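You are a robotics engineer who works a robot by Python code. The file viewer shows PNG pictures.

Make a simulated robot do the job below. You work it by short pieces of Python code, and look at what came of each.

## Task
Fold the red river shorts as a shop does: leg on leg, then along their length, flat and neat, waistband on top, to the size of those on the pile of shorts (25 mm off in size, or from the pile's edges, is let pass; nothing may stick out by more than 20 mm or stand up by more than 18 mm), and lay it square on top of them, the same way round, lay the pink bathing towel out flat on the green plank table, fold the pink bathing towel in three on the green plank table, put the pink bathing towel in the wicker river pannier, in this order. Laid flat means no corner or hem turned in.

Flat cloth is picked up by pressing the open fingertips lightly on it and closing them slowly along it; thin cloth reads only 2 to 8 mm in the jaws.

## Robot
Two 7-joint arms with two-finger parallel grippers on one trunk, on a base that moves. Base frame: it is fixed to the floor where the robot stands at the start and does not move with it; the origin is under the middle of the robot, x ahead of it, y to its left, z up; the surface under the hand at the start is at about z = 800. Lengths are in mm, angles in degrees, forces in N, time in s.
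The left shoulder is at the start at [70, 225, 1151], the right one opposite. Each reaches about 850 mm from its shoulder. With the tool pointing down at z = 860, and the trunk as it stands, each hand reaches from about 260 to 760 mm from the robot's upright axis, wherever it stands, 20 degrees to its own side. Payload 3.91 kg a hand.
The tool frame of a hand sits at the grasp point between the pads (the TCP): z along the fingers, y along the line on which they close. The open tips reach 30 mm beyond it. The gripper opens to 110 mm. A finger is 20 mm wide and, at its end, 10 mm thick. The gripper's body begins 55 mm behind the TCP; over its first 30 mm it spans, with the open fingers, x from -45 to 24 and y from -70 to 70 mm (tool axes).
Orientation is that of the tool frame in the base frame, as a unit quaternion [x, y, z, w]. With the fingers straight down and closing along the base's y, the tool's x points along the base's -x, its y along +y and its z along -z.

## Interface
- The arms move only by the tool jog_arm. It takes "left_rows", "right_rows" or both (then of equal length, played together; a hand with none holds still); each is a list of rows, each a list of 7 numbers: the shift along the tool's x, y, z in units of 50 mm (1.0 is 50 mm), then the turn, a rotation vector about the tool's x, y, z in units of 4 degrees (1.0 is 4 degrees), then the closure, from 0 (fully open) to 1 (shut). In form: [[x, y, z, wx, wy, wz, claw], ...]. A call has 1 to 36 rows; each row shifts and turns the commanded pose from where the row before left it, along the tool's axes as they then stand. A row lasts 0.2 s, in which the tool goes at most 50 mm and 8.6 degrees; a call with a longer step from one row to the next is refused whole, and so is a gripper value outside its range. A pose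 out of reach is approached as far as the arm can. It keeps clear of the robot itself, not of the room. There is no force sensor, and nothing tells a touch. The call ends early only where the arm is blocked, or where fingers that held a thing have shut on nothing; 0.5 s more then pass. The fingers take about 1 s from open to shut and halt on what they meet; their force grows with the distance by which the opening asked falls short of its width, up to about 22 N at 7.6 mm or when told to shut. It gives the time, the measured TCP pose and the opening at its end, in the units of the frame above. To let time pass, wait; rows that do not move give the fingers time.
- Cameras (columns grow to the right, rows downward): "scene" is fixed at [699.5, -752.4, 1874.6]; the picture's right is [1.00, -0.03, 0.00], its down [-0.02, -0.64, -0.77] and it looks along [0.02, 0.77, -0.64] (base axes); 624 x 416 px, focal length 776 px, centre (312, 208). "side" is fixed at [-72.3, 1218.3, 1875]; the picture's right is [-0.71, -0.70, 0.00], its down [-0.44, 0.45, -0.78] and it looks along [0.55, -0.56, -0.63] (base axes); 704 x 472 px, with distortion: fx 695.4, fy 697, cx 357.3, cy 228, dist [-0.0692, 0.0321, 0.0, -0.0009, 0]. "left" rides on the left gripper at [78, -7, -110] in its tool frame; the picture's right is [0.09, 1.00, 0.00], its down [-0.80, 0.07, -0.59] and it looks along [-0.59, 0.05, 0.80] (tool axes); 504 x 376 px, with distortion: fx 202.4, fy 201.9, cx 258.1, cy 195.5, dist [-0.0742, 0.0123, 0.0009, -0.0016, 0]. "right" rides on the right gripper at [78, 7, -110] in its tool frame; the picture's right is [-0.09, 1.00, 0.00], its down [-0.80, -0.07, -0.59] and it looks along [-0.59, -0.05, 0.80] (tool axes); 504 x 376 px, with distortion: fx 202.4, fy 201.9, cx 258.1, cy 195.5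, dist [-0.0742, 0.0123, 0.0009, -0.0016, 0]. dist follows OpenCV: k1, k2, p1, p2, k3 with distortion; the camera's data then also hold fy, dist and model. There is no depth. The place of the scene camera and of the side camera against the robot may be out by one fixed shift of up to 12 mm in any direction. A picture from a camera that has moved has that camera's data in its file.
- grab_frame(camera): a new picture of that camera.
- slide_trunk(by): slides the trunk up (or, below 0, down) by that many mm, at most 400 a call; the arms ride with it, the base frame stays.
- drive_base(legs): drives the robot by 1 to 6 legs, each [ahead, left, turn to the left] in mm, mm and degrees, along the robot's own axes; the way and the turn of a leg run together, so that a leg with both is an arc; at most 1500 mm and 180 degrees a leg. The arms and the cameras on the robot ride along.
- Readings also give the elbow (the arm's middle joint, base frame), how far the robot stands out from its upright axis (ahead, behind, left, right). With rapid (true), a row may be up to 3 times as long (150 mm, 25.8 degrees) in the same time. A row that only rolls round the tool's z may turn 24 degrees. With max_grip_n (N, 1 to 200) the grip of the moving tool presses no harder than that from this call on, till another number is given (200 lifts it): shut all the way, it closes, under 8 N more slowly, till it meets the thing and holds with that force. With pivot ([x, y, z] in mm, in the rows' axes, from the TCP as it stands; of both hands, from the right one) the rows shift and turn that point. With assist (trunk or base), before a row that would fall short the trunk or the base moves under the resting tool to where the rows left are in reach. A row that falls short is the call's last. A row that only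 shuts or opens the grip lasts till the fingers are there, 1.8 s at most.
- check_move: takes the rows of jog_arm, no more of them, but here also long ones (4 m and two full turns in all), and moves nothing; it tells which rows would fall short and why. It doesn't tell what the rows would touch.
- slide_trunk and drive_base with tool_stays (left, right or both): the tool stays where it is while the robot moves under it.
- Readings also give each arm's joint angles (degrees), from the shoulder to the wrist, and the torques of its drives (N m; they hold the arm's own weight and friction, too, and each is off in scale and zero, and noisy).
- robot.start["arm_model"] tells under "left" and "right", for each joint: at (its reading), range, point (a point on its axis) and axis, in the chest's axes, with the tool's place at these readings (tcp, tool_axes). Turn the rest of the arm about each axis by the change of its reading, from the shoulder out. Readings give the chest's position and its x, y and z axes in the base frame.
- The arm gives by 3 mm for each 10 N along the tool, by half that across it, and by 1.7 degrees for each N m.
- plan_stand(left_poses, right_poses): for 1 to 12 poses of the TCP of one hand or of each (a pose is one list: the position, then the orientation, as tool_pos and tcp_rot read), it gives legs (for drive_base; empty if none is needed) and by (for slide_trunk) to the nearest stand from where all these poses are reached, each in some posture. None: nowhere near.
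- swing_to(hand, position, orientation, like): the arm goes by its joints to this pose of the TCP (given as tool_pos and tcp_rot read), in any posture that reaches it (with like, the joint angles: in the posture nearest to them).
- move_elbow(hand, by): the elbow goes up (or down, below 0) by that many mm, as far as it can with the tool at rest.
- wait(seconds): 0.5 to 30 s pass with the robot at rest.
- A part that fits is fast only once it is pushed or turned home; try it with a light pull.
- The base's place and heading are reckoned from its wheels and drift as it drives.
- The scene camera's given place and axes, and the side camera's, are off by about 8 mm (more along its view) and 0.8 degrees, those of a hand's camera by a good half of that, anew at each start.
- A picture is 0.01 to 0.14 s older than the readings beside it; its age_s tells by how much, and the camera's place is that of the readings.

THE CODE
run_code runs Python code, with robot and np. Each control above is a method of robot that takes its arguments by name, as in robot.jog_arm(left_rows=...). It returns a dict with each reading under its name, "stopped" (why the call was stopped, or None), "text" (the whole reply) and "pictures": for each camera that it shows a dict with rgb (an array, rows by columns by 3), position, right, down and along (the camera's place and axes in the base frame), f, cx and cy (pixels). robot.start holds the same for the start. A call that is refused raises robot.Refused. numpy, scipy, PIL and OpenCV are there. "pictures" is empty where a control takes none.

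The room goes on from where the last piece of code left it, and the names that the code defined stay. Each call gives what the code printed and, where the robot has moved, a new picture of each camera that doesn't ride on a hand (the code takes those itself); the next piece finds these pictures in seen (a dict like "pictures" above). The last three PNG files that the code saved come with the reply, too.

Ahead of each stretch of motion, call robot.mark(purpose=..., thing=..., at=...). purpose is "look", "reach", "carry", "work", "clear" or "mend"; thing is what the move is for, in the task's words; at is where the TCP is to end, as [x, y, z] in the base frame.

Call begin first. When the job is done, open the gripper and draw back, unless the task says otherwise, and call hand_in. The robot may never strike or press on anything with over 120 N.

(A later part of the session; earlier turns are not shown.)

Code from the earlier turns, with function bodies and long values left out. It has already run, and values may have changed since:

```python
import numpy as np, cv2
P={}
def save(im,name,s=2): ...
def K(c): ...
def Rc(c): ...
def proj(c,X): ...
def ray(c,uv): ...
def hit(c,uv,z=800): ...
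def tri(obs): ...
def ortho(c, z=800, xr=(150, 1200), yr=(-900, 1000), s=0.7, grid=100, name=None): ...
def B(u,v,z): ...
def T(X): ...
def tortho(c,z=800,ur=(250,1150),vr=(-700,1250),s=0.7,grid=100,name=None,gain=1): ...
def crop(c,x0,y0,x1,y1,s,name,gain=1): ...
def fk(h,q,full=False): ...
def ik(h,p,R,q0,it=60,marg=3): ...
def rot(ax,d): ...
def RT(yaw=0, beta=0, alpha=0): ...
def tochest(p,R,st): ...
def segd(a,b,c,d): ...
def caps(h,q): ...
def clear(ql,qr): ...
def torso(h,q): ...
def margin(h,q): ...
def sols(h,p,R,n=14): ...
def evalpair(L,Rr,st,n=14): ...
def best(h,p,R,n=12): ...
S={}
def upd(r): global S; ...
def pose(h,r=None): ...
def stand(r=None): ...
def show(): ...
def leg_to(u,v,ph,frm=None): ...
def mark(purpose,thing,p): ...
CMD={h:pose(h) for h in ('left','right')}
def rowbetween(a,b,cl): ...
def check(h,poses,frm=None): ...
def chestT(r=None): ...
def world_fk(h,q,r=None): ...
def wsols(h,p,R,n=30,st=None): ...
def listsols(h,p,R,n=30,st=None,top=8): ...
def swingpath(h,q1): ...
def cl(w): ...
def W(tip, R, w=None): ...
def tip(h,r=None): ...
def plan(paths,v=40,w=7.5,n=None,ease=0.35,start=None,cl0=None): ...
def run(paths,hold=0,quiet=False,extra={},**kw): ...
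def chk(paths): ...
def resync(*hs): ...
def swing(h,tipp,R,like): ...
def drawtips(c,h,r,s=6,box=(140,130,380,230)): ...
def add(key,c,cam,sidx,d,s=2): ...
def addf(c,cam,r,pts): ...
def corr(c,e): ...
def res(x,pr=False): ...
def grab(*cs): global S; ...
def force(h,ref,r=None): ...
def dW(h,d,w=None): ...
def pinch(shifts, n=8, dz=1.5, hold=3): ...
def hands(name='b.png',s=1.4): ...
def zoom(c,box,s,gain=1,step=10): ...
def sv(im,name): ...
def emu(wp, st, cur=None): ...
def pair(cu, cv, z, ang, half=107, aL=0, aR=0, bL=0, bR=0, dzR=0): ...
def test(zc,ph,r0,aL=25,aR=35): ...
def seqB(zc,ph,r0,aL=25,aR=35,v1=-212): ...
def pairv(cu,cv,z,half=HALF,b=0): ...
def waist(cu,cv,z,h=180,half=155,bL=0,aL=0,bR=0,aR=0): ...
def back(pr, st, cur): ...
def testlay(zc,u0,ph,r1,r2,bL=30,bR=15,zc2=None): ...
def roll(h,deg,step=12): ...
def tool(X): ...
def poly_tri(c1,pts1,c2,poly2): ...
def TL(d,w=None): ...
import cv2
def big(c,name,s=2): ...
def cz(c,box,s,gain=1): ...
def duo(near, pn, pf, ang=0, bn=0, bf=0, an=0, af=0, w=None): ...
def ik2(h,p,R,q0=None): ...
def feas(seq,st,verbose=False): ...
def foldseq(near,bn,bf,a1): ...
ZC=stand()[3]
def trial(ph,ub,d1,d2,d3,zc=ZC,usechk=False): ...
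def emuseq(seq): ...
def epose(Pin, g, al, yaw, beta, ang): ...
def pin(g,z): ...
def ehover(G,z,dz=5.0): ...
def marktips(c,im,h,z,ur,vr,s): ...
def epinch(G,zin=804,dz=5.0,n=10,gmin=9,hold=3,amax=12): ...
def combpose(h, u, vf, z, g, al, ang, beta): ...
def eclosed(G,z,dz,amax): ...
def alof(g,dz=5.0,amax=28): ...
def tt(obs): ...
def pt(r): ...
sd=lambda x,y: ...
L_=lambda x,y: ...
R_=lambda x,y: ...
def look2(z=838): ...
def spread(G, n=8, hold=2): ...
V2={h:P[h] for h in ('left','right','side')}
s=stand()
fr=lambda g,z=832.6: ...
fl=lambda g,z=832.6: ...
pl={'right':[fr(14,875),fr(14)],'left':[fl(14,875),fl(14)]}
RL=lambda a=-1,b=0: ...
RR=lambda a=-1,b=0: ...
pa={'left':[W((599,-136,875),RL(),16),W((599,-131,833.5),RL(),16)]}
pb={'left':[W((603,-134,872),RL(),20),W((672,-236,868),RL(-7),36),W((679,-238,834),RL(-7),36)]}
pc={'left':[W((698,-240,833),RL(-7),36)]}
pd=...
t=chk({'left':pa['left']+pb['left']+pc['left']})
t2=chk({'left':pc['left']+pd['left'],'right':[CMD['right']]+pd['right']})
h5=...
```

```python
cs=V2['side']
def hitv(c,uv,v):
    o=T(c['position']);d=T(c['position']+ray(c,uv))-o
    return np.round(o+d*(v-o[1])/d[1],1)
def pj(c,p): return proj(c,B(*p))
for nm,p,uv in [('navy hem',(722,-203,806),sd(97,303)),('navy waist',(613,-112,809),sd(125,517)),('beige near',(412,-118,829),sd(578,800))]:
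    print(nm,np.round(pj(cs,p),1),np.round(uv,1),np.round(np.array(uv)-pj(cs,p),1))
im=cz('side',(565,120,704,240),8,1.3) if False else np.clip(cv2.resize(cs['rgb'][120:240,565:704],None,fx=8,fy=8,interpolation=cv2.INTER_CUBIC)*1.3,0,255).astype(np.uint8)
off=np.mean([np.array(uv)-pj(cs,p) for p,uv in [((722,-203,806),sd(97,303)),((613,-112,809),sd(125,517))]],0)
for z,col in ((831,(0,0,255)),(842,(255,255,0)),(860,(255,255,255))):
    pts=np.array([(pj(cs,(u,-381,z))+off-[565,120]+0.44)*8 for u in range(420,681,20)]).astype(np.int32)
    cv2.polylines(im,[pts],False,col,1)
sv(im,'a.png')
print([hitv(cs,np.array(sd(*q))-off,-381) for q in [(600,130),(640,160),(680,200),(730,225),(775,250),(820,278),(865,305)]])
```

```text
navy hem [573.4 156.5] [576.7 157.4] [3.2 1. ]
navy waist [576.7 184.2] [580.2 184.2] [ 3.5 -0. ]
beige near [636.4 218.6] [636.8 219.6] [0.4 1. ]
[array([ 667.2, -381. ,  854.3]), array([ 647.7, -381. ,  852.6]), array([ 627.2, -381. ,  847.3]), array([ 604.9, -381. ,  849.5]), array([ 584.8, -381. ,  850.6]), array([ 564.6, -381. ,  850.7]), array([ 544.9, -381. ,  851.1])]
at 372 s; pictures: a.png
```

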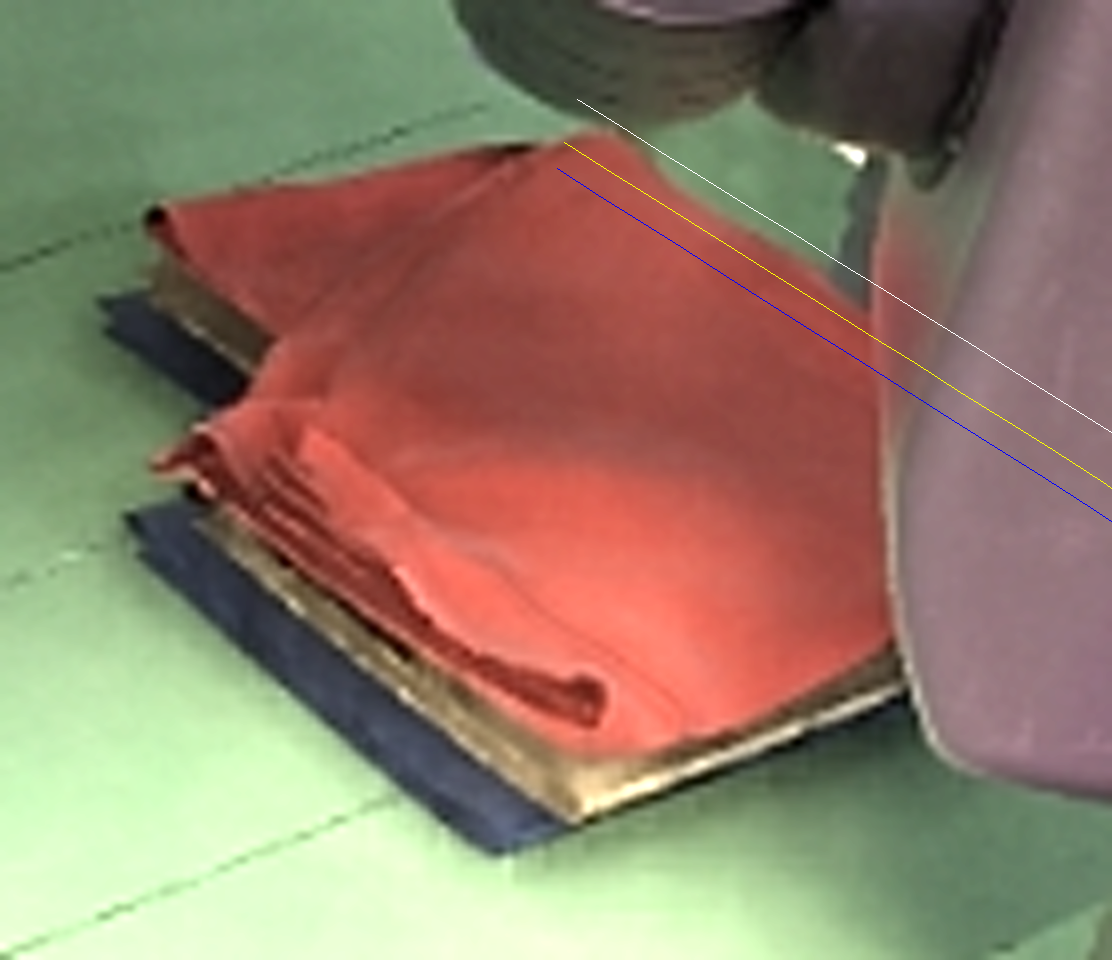

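```python
sv(np.hstack([cz('scene',(230,112,350,222),7,1.15),cz('side',(178,292,328,402),7,0.9)[:770,:700] if False else np.zeros((770,1,3),np.uint8)]),'a.png')
def gam(im,g): return (255*(im/255.)**g).astype(np.uint8)
sv(gam(cz('side',(178,288,328,416),8),2.2),'b.png')
o1=tortho(P['scene'],810,(320,620),(650,1080),1.6,50);o2=tortho(P['side'],810,(320,620),(650,1080),1.6,50)
sv(np.hstack([o1,gam(o2,2.0)]),'c.png')
```

```text
at 372 s; pictures: a.png, b.png, c.png
```

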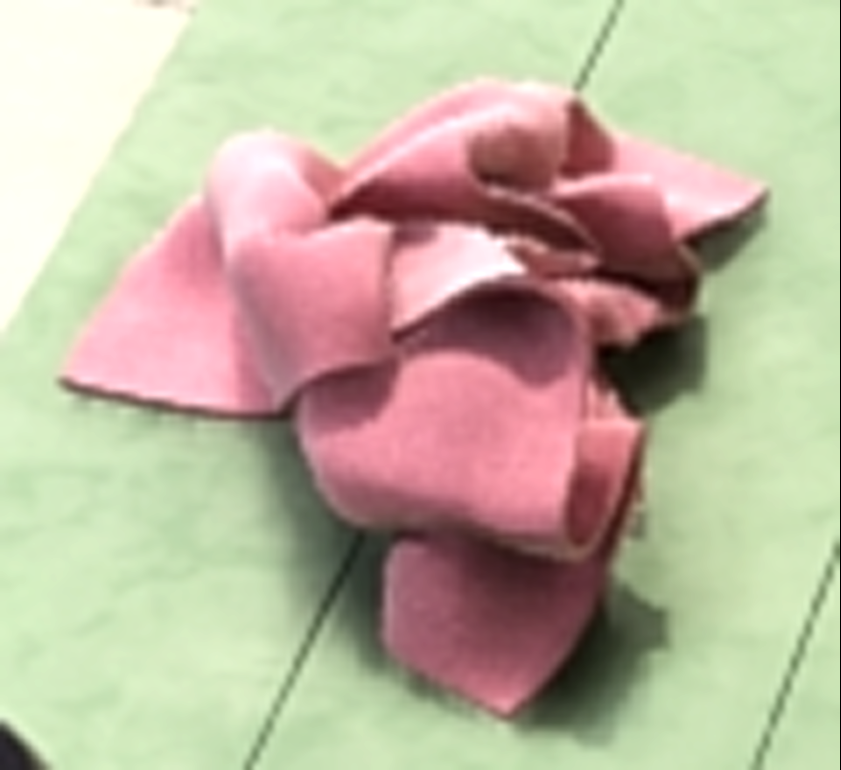

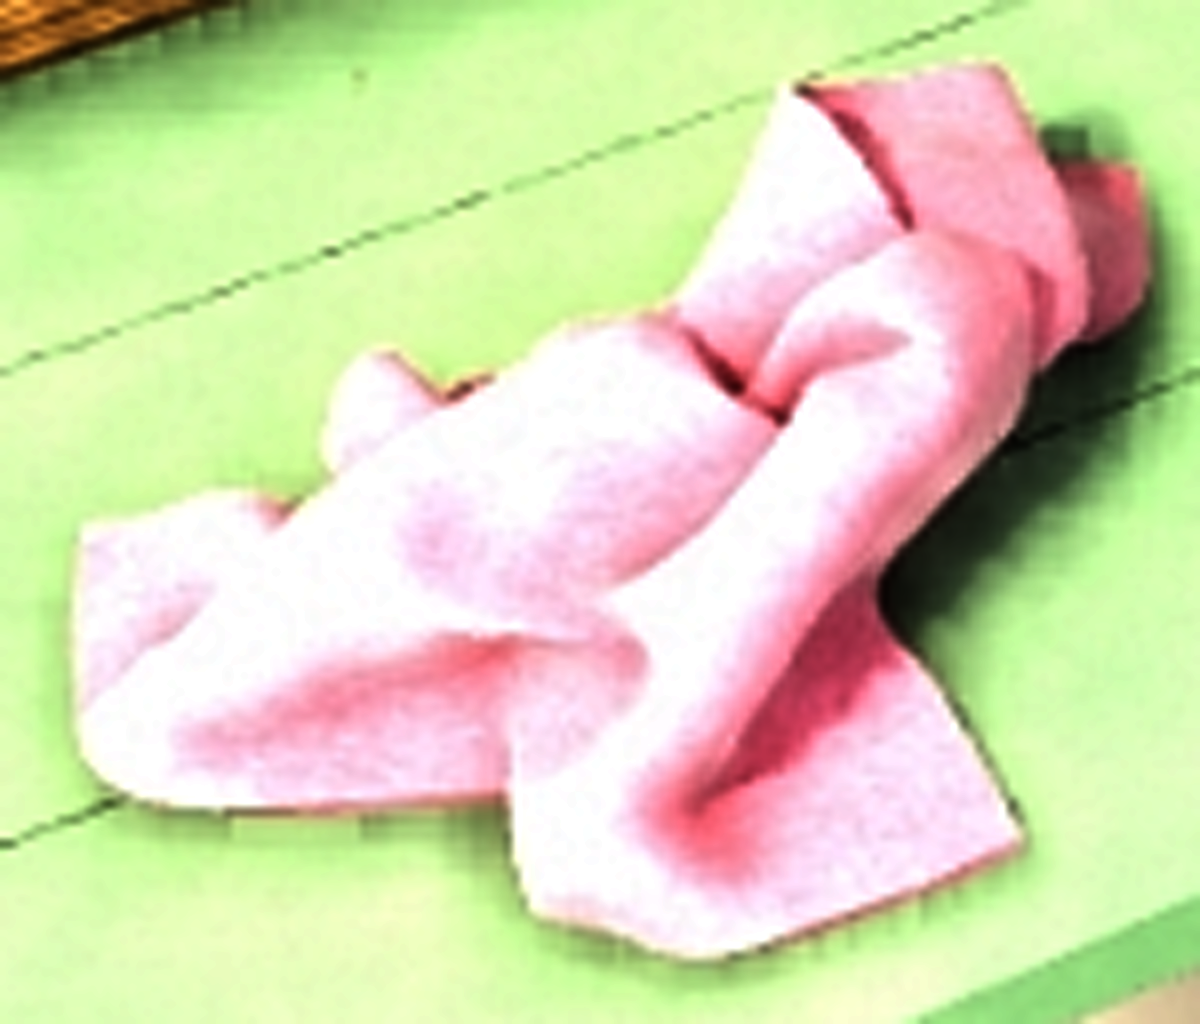

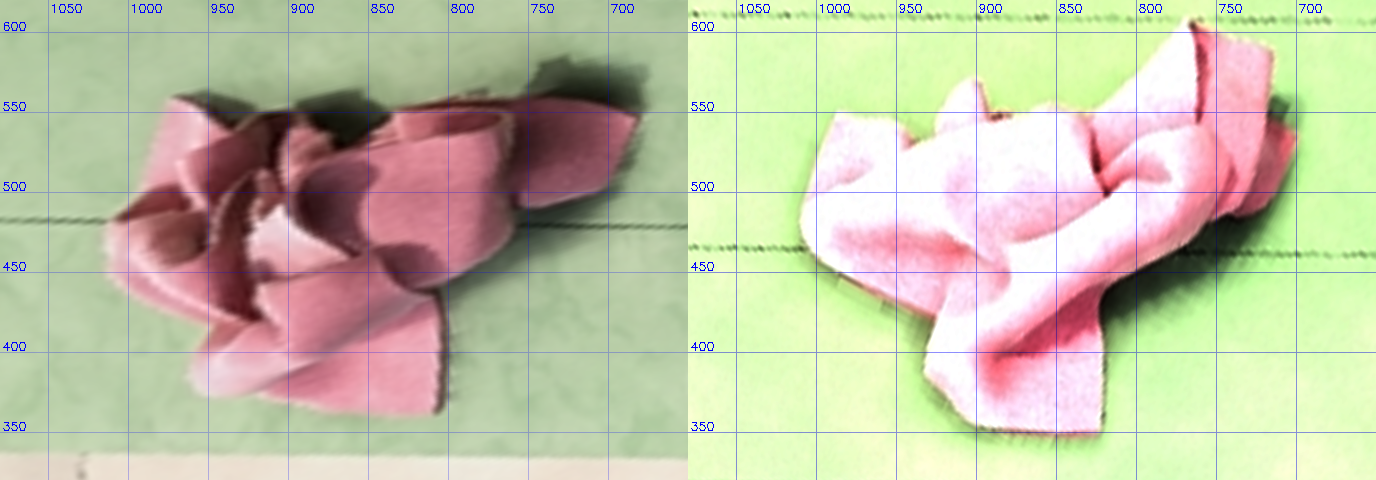

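```python
FT=(70,830,0,ZC)
wl=W((490,975,1020),RT(250),50);wr=W((450,735,1020),RT(75),50)
pl={'left':[emu(wl,FT)],'right':[emu(wr,FT)]}
mark('reach','pink bathing towel',(450,735,1050))
if 'every row' in chk(pl):
    run(pl,v=35,w=6)
    r=upd(robot.drive_base(legs=[leg_to(*FT[:3])]));resync()
    print(r.get('stopped'),stand(),tip('left'),tip('right'))
grab('scene','side','left','right');hands('b.png')
o1=tortho(P['left'],820,(320,620),(660,1060),1.75,50);o2=tortho(P['right'],820,(320,620),(660,1060),1.75,50)
sv(np.hstack([o1,o2]),'a.png')
sv(cz('side',(565,120,704,240),8,1.3),'c.png')
```

```text
every row is in reach
left rows 8 tip [ 565.6 -206.  1019.8] err [-0.9 -1.3  0.5] ang 0.25 w 50.2 q [138.1, 34.6, -120.9, 116.5, -72.0, 33.7, 56.5] tq [13.13, -1.31, 6.15, -3.79, 0.01, -0.04, -0.04]
right rows 8 tip [ 365.2 -342.8 1019.8] err [-0.9 -0.2  0.5] ang 0.34 w 51.2 q [137.1, 31.0, -113.9, 122.3, -70.2, 34.2, 104.0] tq [12.67, 0.27, 6.26, -4.8, -0.22, 0.05, -0.02]
None [ 7.99252242e+01  8.33327714e+02 -1.00000000e-01  1.18100000e+03] [ 500.8673843   974.34011687 1019.9       ] [ 459.2442291   735.56651177 1019.80030021]
at 380 s; pictures: scene, side, b.png, a.png, c.png
```

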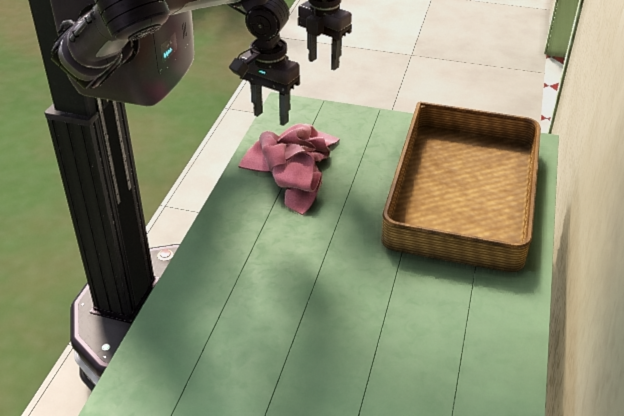

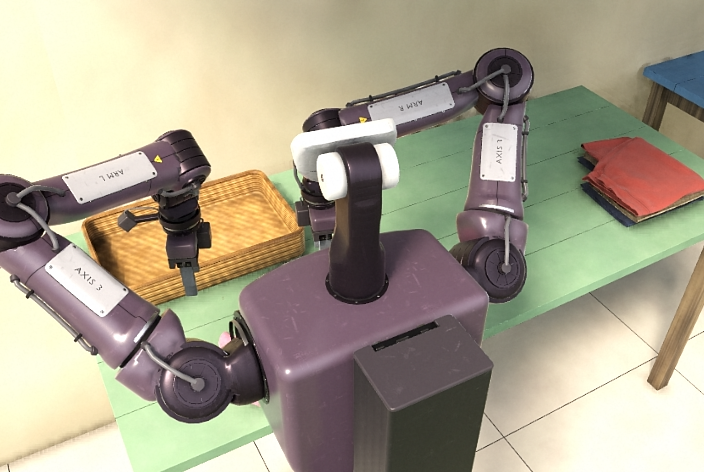

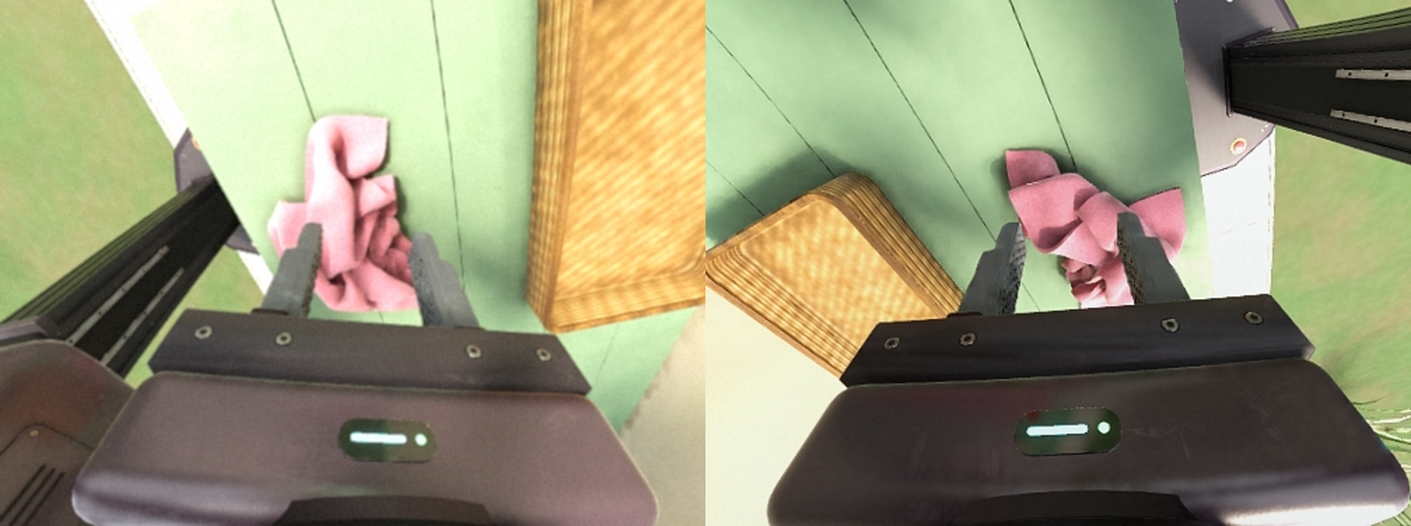

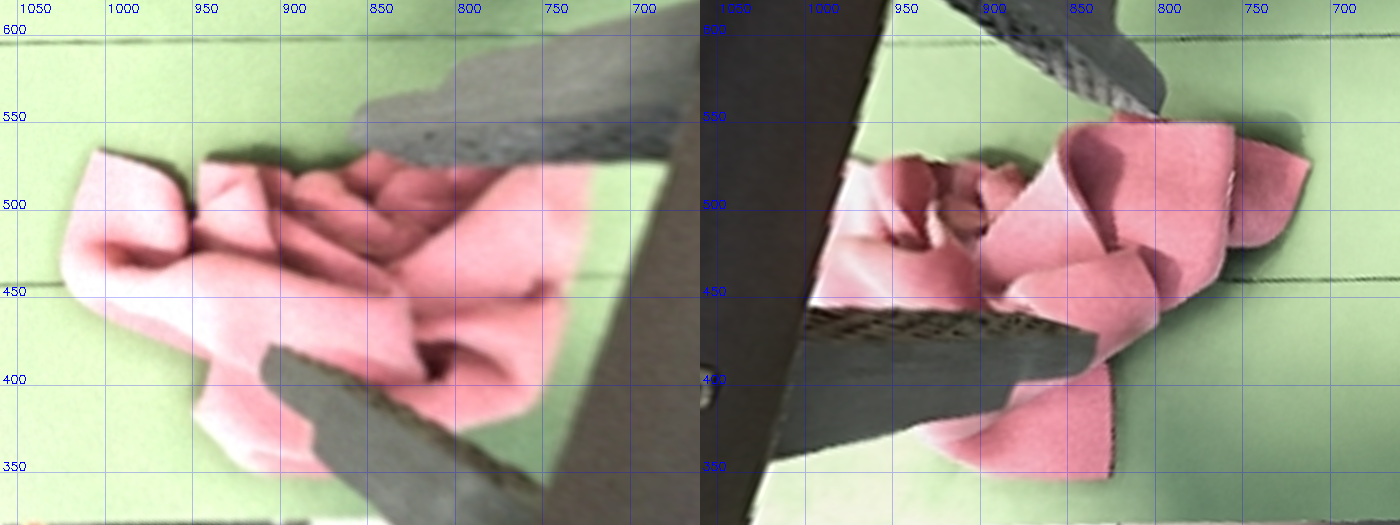

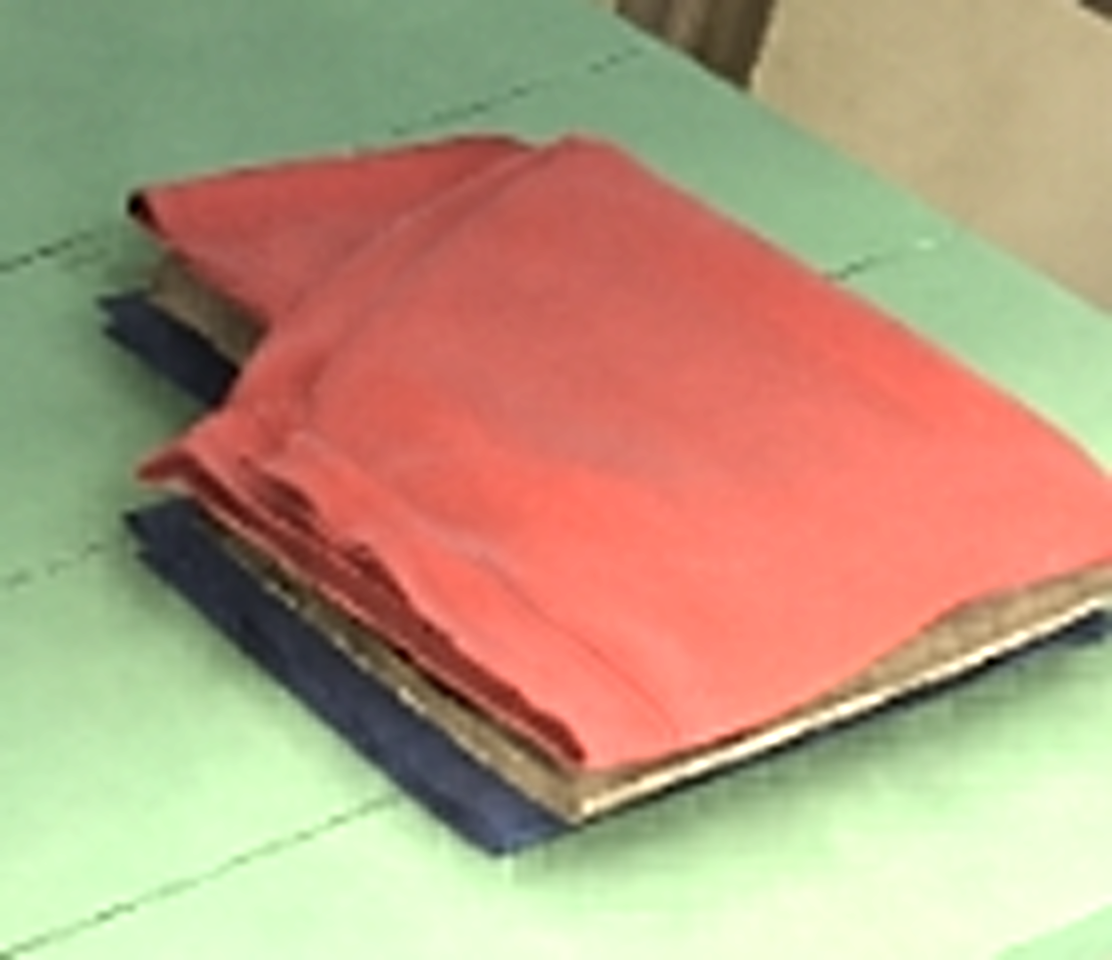

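```python
def stretch(im,lo=60,hi=255,g=1.6):
    x=np.clip((im.astype(float)-lo)/(hi-lo),0,1)**g
    return (255*x).astype(np.uint8)
sv(stretch(cz('left',(180,70,320,235),7),40,255,1.8),'a.png')
sv(stretch(cz('right',(200,95,355,230),7),20,255,1.1),'b.png')
sv(stretch(cz('scene',(230,112,350,222),8),20,220,1.1),'c.png')
```

```text
at 380 s; pictures: a.png, b.png, c.png
```

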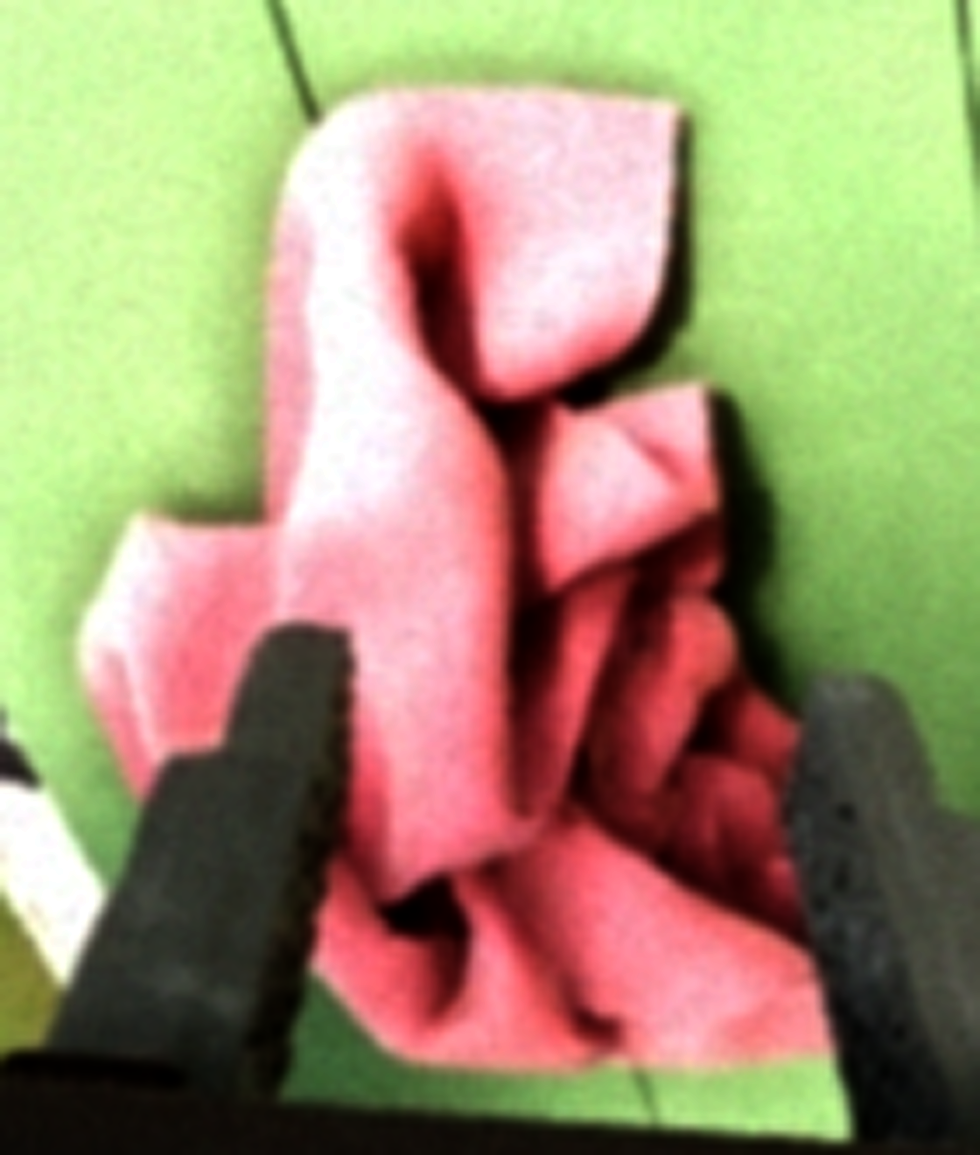

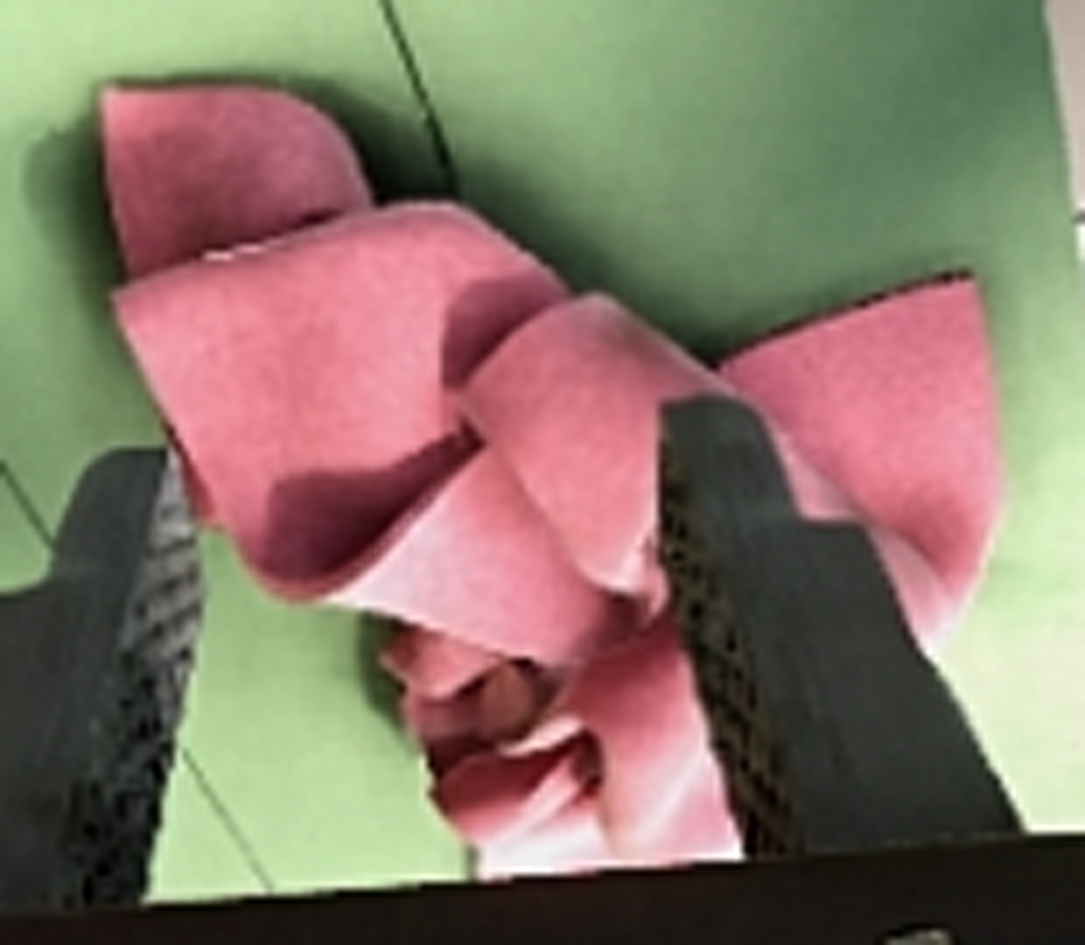

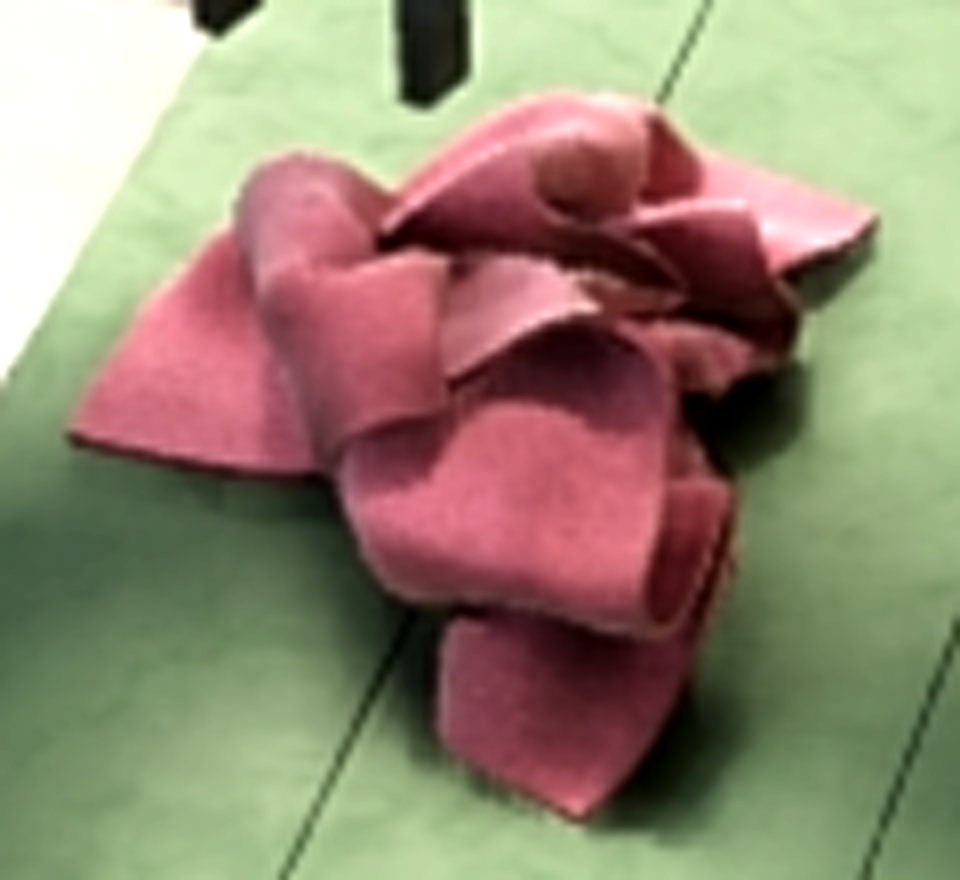

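```python
k1r=(200+973/7-.43,95+275/7-.43);k1s=(230+68/8-.44,112+433/8-.44)
k2l=(180+680/7-.43,70+103/7-.43);k2s=(230+875/8-.44,112+217/8-.44)
print(T(hit(P['right'],k1r,803)),T(hit(P['scene'],k1s,803)))
offS=hit(P['right'],k1r,803)-hit(P['scene'],k1s,803)
cs2=dict(P['scene']);cs2['position']=P['scene']['position']+offS
print('K2',pt(tri([(P['left'],k2l),(cs2,k2s)])))
print('K3',pt(tri([(P['right'],(200+103/7-.43,95+90/7-.43)),(cs2,(230+582/8-.44,112+818/8-.44))])))
for st_ in [tuple(stand()),(30,900,0,ZC),(30,930,-15,ZC)]:
    seq=[(st_,{'right':W((352,855,870),RT(90)),'left':W((522,1000,880),RT(163))}),(st_,{'right':W((352,855,802),RT(90)),'left':W((522,1000,802),RT(163))}),
         (st_,{'right':W((420,780,1000),RT(90)),'left':W((470,1030,1000),RT(240))}),(st_,{'right':W((450,720,1150),RT(90,30)),'left':W((450,1080,1150),RT(270,30))})]
    print(st_,feas(seq,None)[:2]);chk(emuseq(seq))
```

```text
[342.2647344  834.22757607 803.        ] [357.86327313 816.56976829 803.        ]
K2 (array([ 537.9, 1003.9,  799.1]), array([2.4, 2.4]))
K3 (array([530.1, 712.8, 800. ]), array([2.4, 2.4]))
(np.float64(79.92522417247262), np.float64(833.327713772307), np.float64(-0.09999999999999787), np.float64(1181.0)) (np.float64(46.131417015479336), -99)
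left hand would fall short: row 4 (row 4: joint 1, 5 at its end (1 is at the shoulder); short by 35.0 mm and 9.0 degrees; another posture of the arm reaches the last pose; with assist the robot looks for a place from which the rows are in reach)
(30, 900, 0, np.float64(1181.7)) (np.float64(0.2160096132599182), np.float64(59.337064721716246))
every row is in reach
(30, 930, -15, np.float64(1181.7)) (np.float64(54.20318430469136), -99)
left hand would fall short: row 4 (row 4: joint 1, 5 at its end (1 is at the shoulder); short by 39.0 mm and 10.0 degrees; another posture of the arm reaches the last pose; with assist the robot looks for a place from which the rows are in reach)
at 380 s; pictures: scene, side
```

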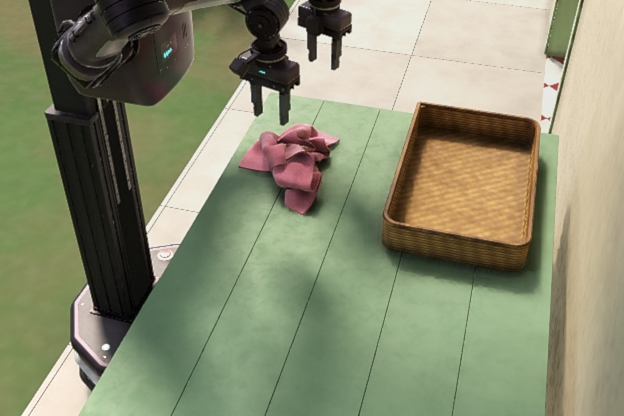

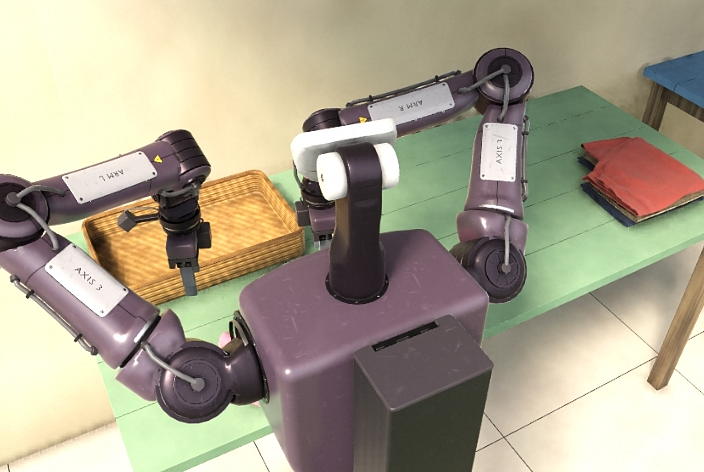

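```python
mark('reach','pink bathing towel',(352,852,835))
pl={'right':[W((385,810,950),RT(86),42),W((354,852,862),RT(90),40)],'left':[W((520,995,950),RT(190),44),W((524,998,862),RT(163),40)]}
if 'every row' in chk(pl): run(pl,v=28,w=8)
grab('scene','side','left','right');hands('b.png')
ims=[]
for h,ur,vr in (('left',(440,580),(930,1070)),('right',(300,440),(790,930))):
    im=tortho(P[h],804,ur,vr,5,20,None,0.95);ims.append(marktips(P[h],im,h,804,ur,vr,5))
sv(np.hstack(ims),'a.png')
print(T(P['left']['position']),T(P['right']['position']))
```

```text
every row is in reach
right rows 14 tip [354.5 851.1 862.5] err [ 0.6 -0.7  0.5] ang 0.4 w 40.5 q [117.1, 1.5, -114.0, 125.1, -56.3, 9.8, 120.6] tq [12.63, 4.25, 5.81, -1.52, -0.05, -0.06, -0.08]
left rows 14 tip [524.6 998.7 861.6] err [ 0.7  0.8 -0.4] ang 0.4 w 40.2 q [114.4, 36.7, -125.4, 111.3, -64.3, 10.8, -35.4] tq [16.0, -0.67, 6.52, -0.93, 0.03, -0.03, 0.05]
[ 603.02608097  986.00674264 1000.24789383] [ 349.58369865  777.19694997 1002.41784793]
at 384 s; pictures: scene, side, b.png, a.png
```

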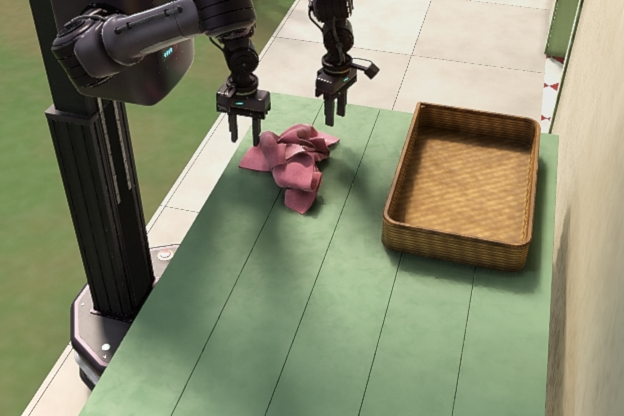

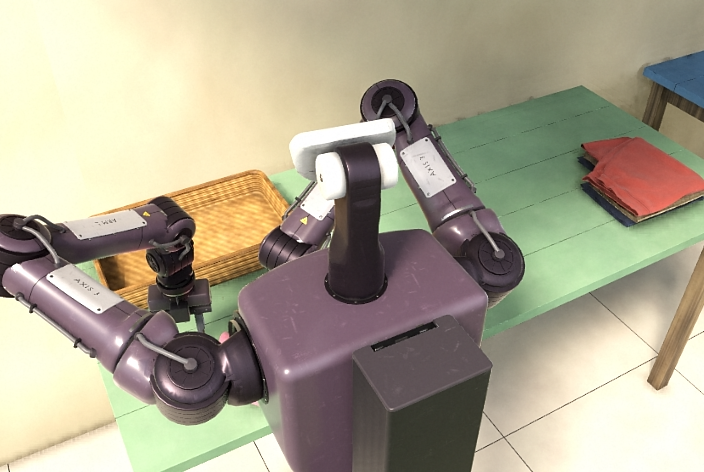

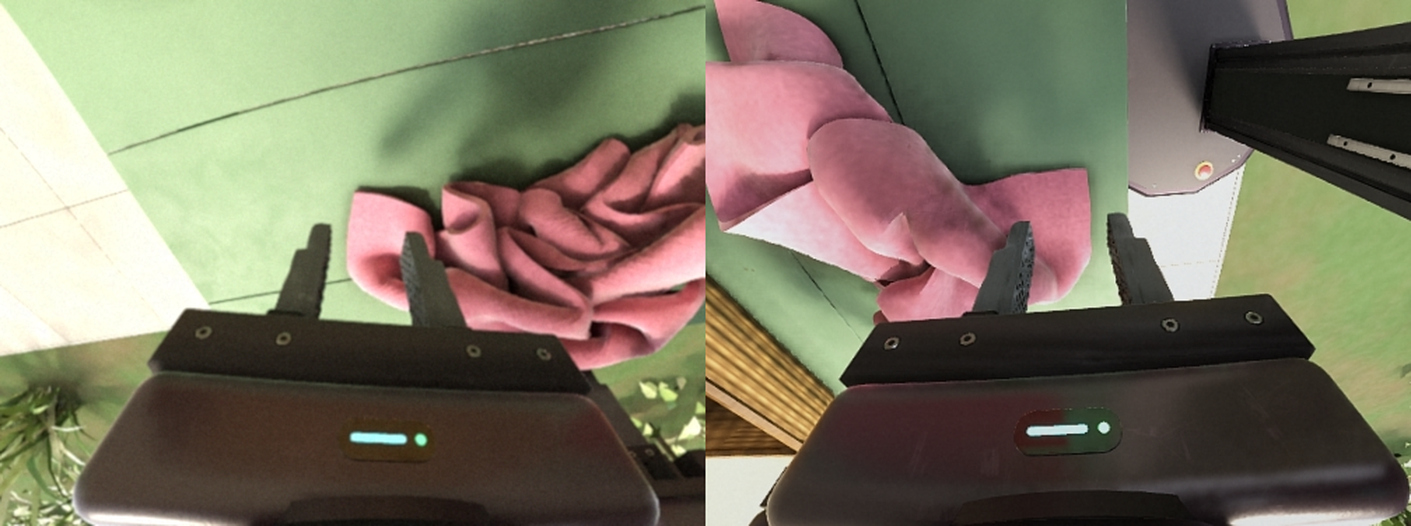

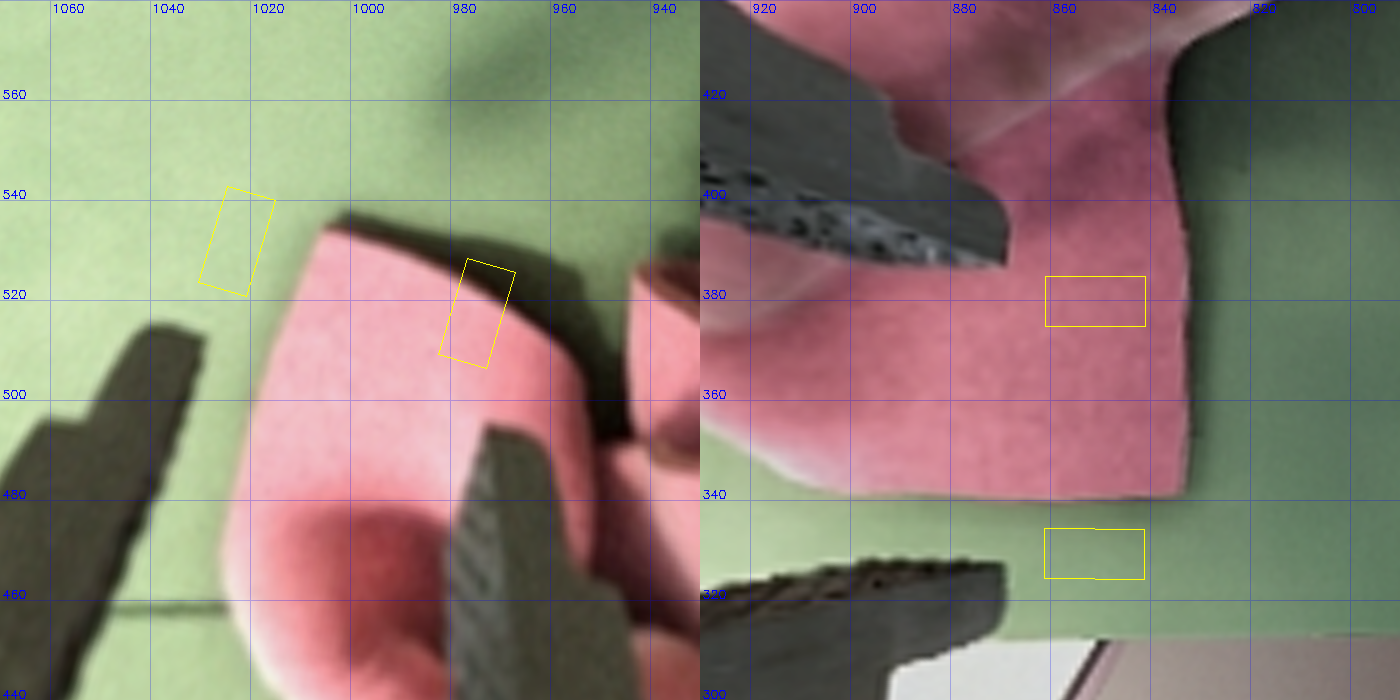

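```python
RL2=rot('z',-18)@RT(180,0,-3);RR2=RT(90,3)
ref=dict(S)
run({'right':[W((353,851,822),RR2,32),W((352.5,851,800.2),RR2,32)],'left':[W((513,1000,822),RL2,32),W((512.5,1000,800.2),RL2,32)]},v=14,hold=1)
pinch({'left':(0,0,0),'right':(0,0,0)},n=7,dz=0.6)
run({'left':[dW('left',(-2,-3,35))],'right':[dW('right',(5,0,35))]},v=14)
grab('scene','side','left','right');hands('b.png')
```

```text
right rows 8 tip [353.4 850.1 802.3] err [ 0.8 -0.9  2.1] ang 0.29 w 31.7 q [109.6, -3.9, -121.3, 122.3, -54.1, -2.3, 120.8] tq [11.11, 3.23, 4.36, -0.28, -0.05, 0.05, -0.04]
left rows 8 tip [513.4 999.9 802.4] err [1.  0.  2.2] ang 0.28 w 31.4 q [104.6, 39.3, -125.3, 109.2, -59.6, 4.5, -40.5] tq [13.41, -0.86, 4.82, 0.43, -0.09, -0.19, 0.05]
left tip [ 512.8 1000.8  803.9] err [0.4 0.9 3.1] w 8.3
right tip [353.4 851.  803.8] err [ 0.8 -0.1  3. ] w 10.4
left rows 5 tip [511.6 997.4 835.7] err [ 1.2  0.5 -0.1] ang 0.28 w 3.8 q [108.3, 40.7, -122.9, 112.1, -63.3, 7.1, -38.8] tq [14.83, -1.49, 6.95, -0.43, 0.12, -0.03, 0.03]
right rows 5 tip [357.8 850.3 836.2] err [ 0.3 -0.7  0.4] ang 0.24 w 4.2 q [114.1, -1.2, -117.2, 124.7, -55.7, 2.7, 121.1] tq [11.51, 3.13, 5.59, -1.27, -0.09, -0.11, -0.08]
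at 392 s; pictures: scene, side, b.png
```

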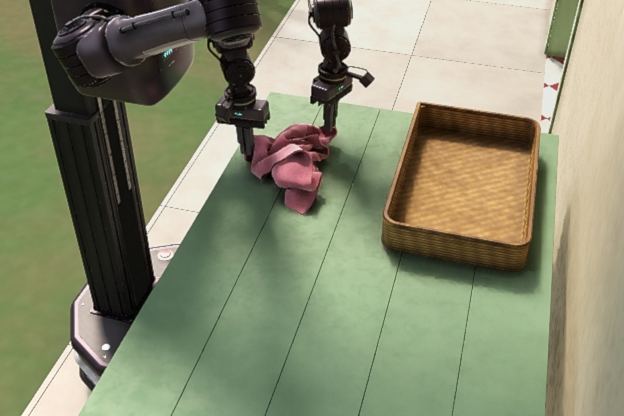

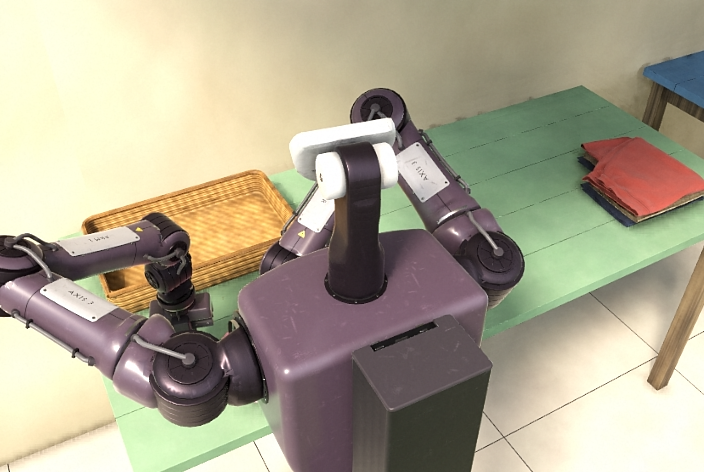

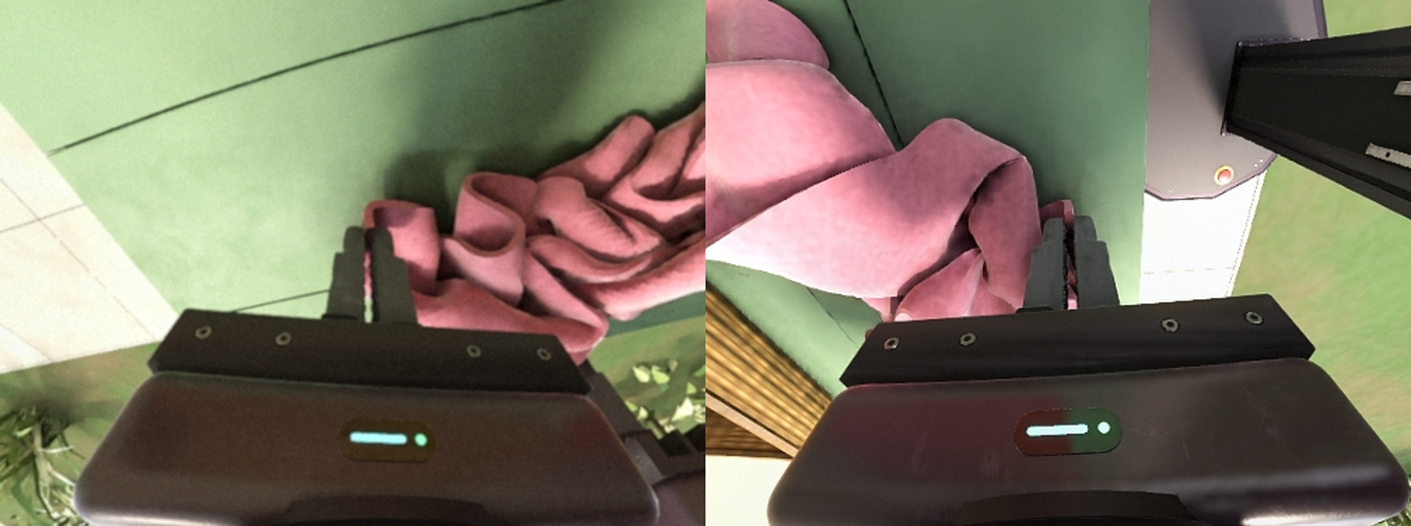

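```python
mark('work','pink bathing towel',(450,680,1080))
pl={'right':[W((385,825,910),RT(90,4)),W((420,750,990),RT(90,6)),W((445,690,1050),RT(90,10))],
    'left':[W((500,995,915),RT(185)),W((470,995,990),RT(230,4)),W((450,995,1050),RT(268,10))]}
if 'every row' in chk(pl): run(pl,v=24,w=8)
grab('scene','side','left','right');hands('b.png')
sv(stretch(cz('scene',(190,0,400,240),4),10,230,1.0),'a.png')
```

```text
every row is in reach
right rows 16 tip [ 445.3  688.5 1049.8] err [ 0.3 -1.4 -0.2] ang 0.3 w 4.0 q [147.6, 42.5, -114.1, 134.5, -72.9, 30.8, 88.8] tq [9.49, -1.68, 5.55, -5.28, -0.14, -0.21, -0.05]
left rows 16 tip [ 450.5  995.  1050. ] err [ 0.6 -0.1  0.1] ang 0.28 w 3.5 q [147.9, 46.1, -115.4, 134.6, -75.4, 30.2, 83.4] tq [9.37, -2.3, 5.17, -4.37, 0.01, -0.16, -0.03]
at 396 s; pictures: scene, side, b.png, a.png
```

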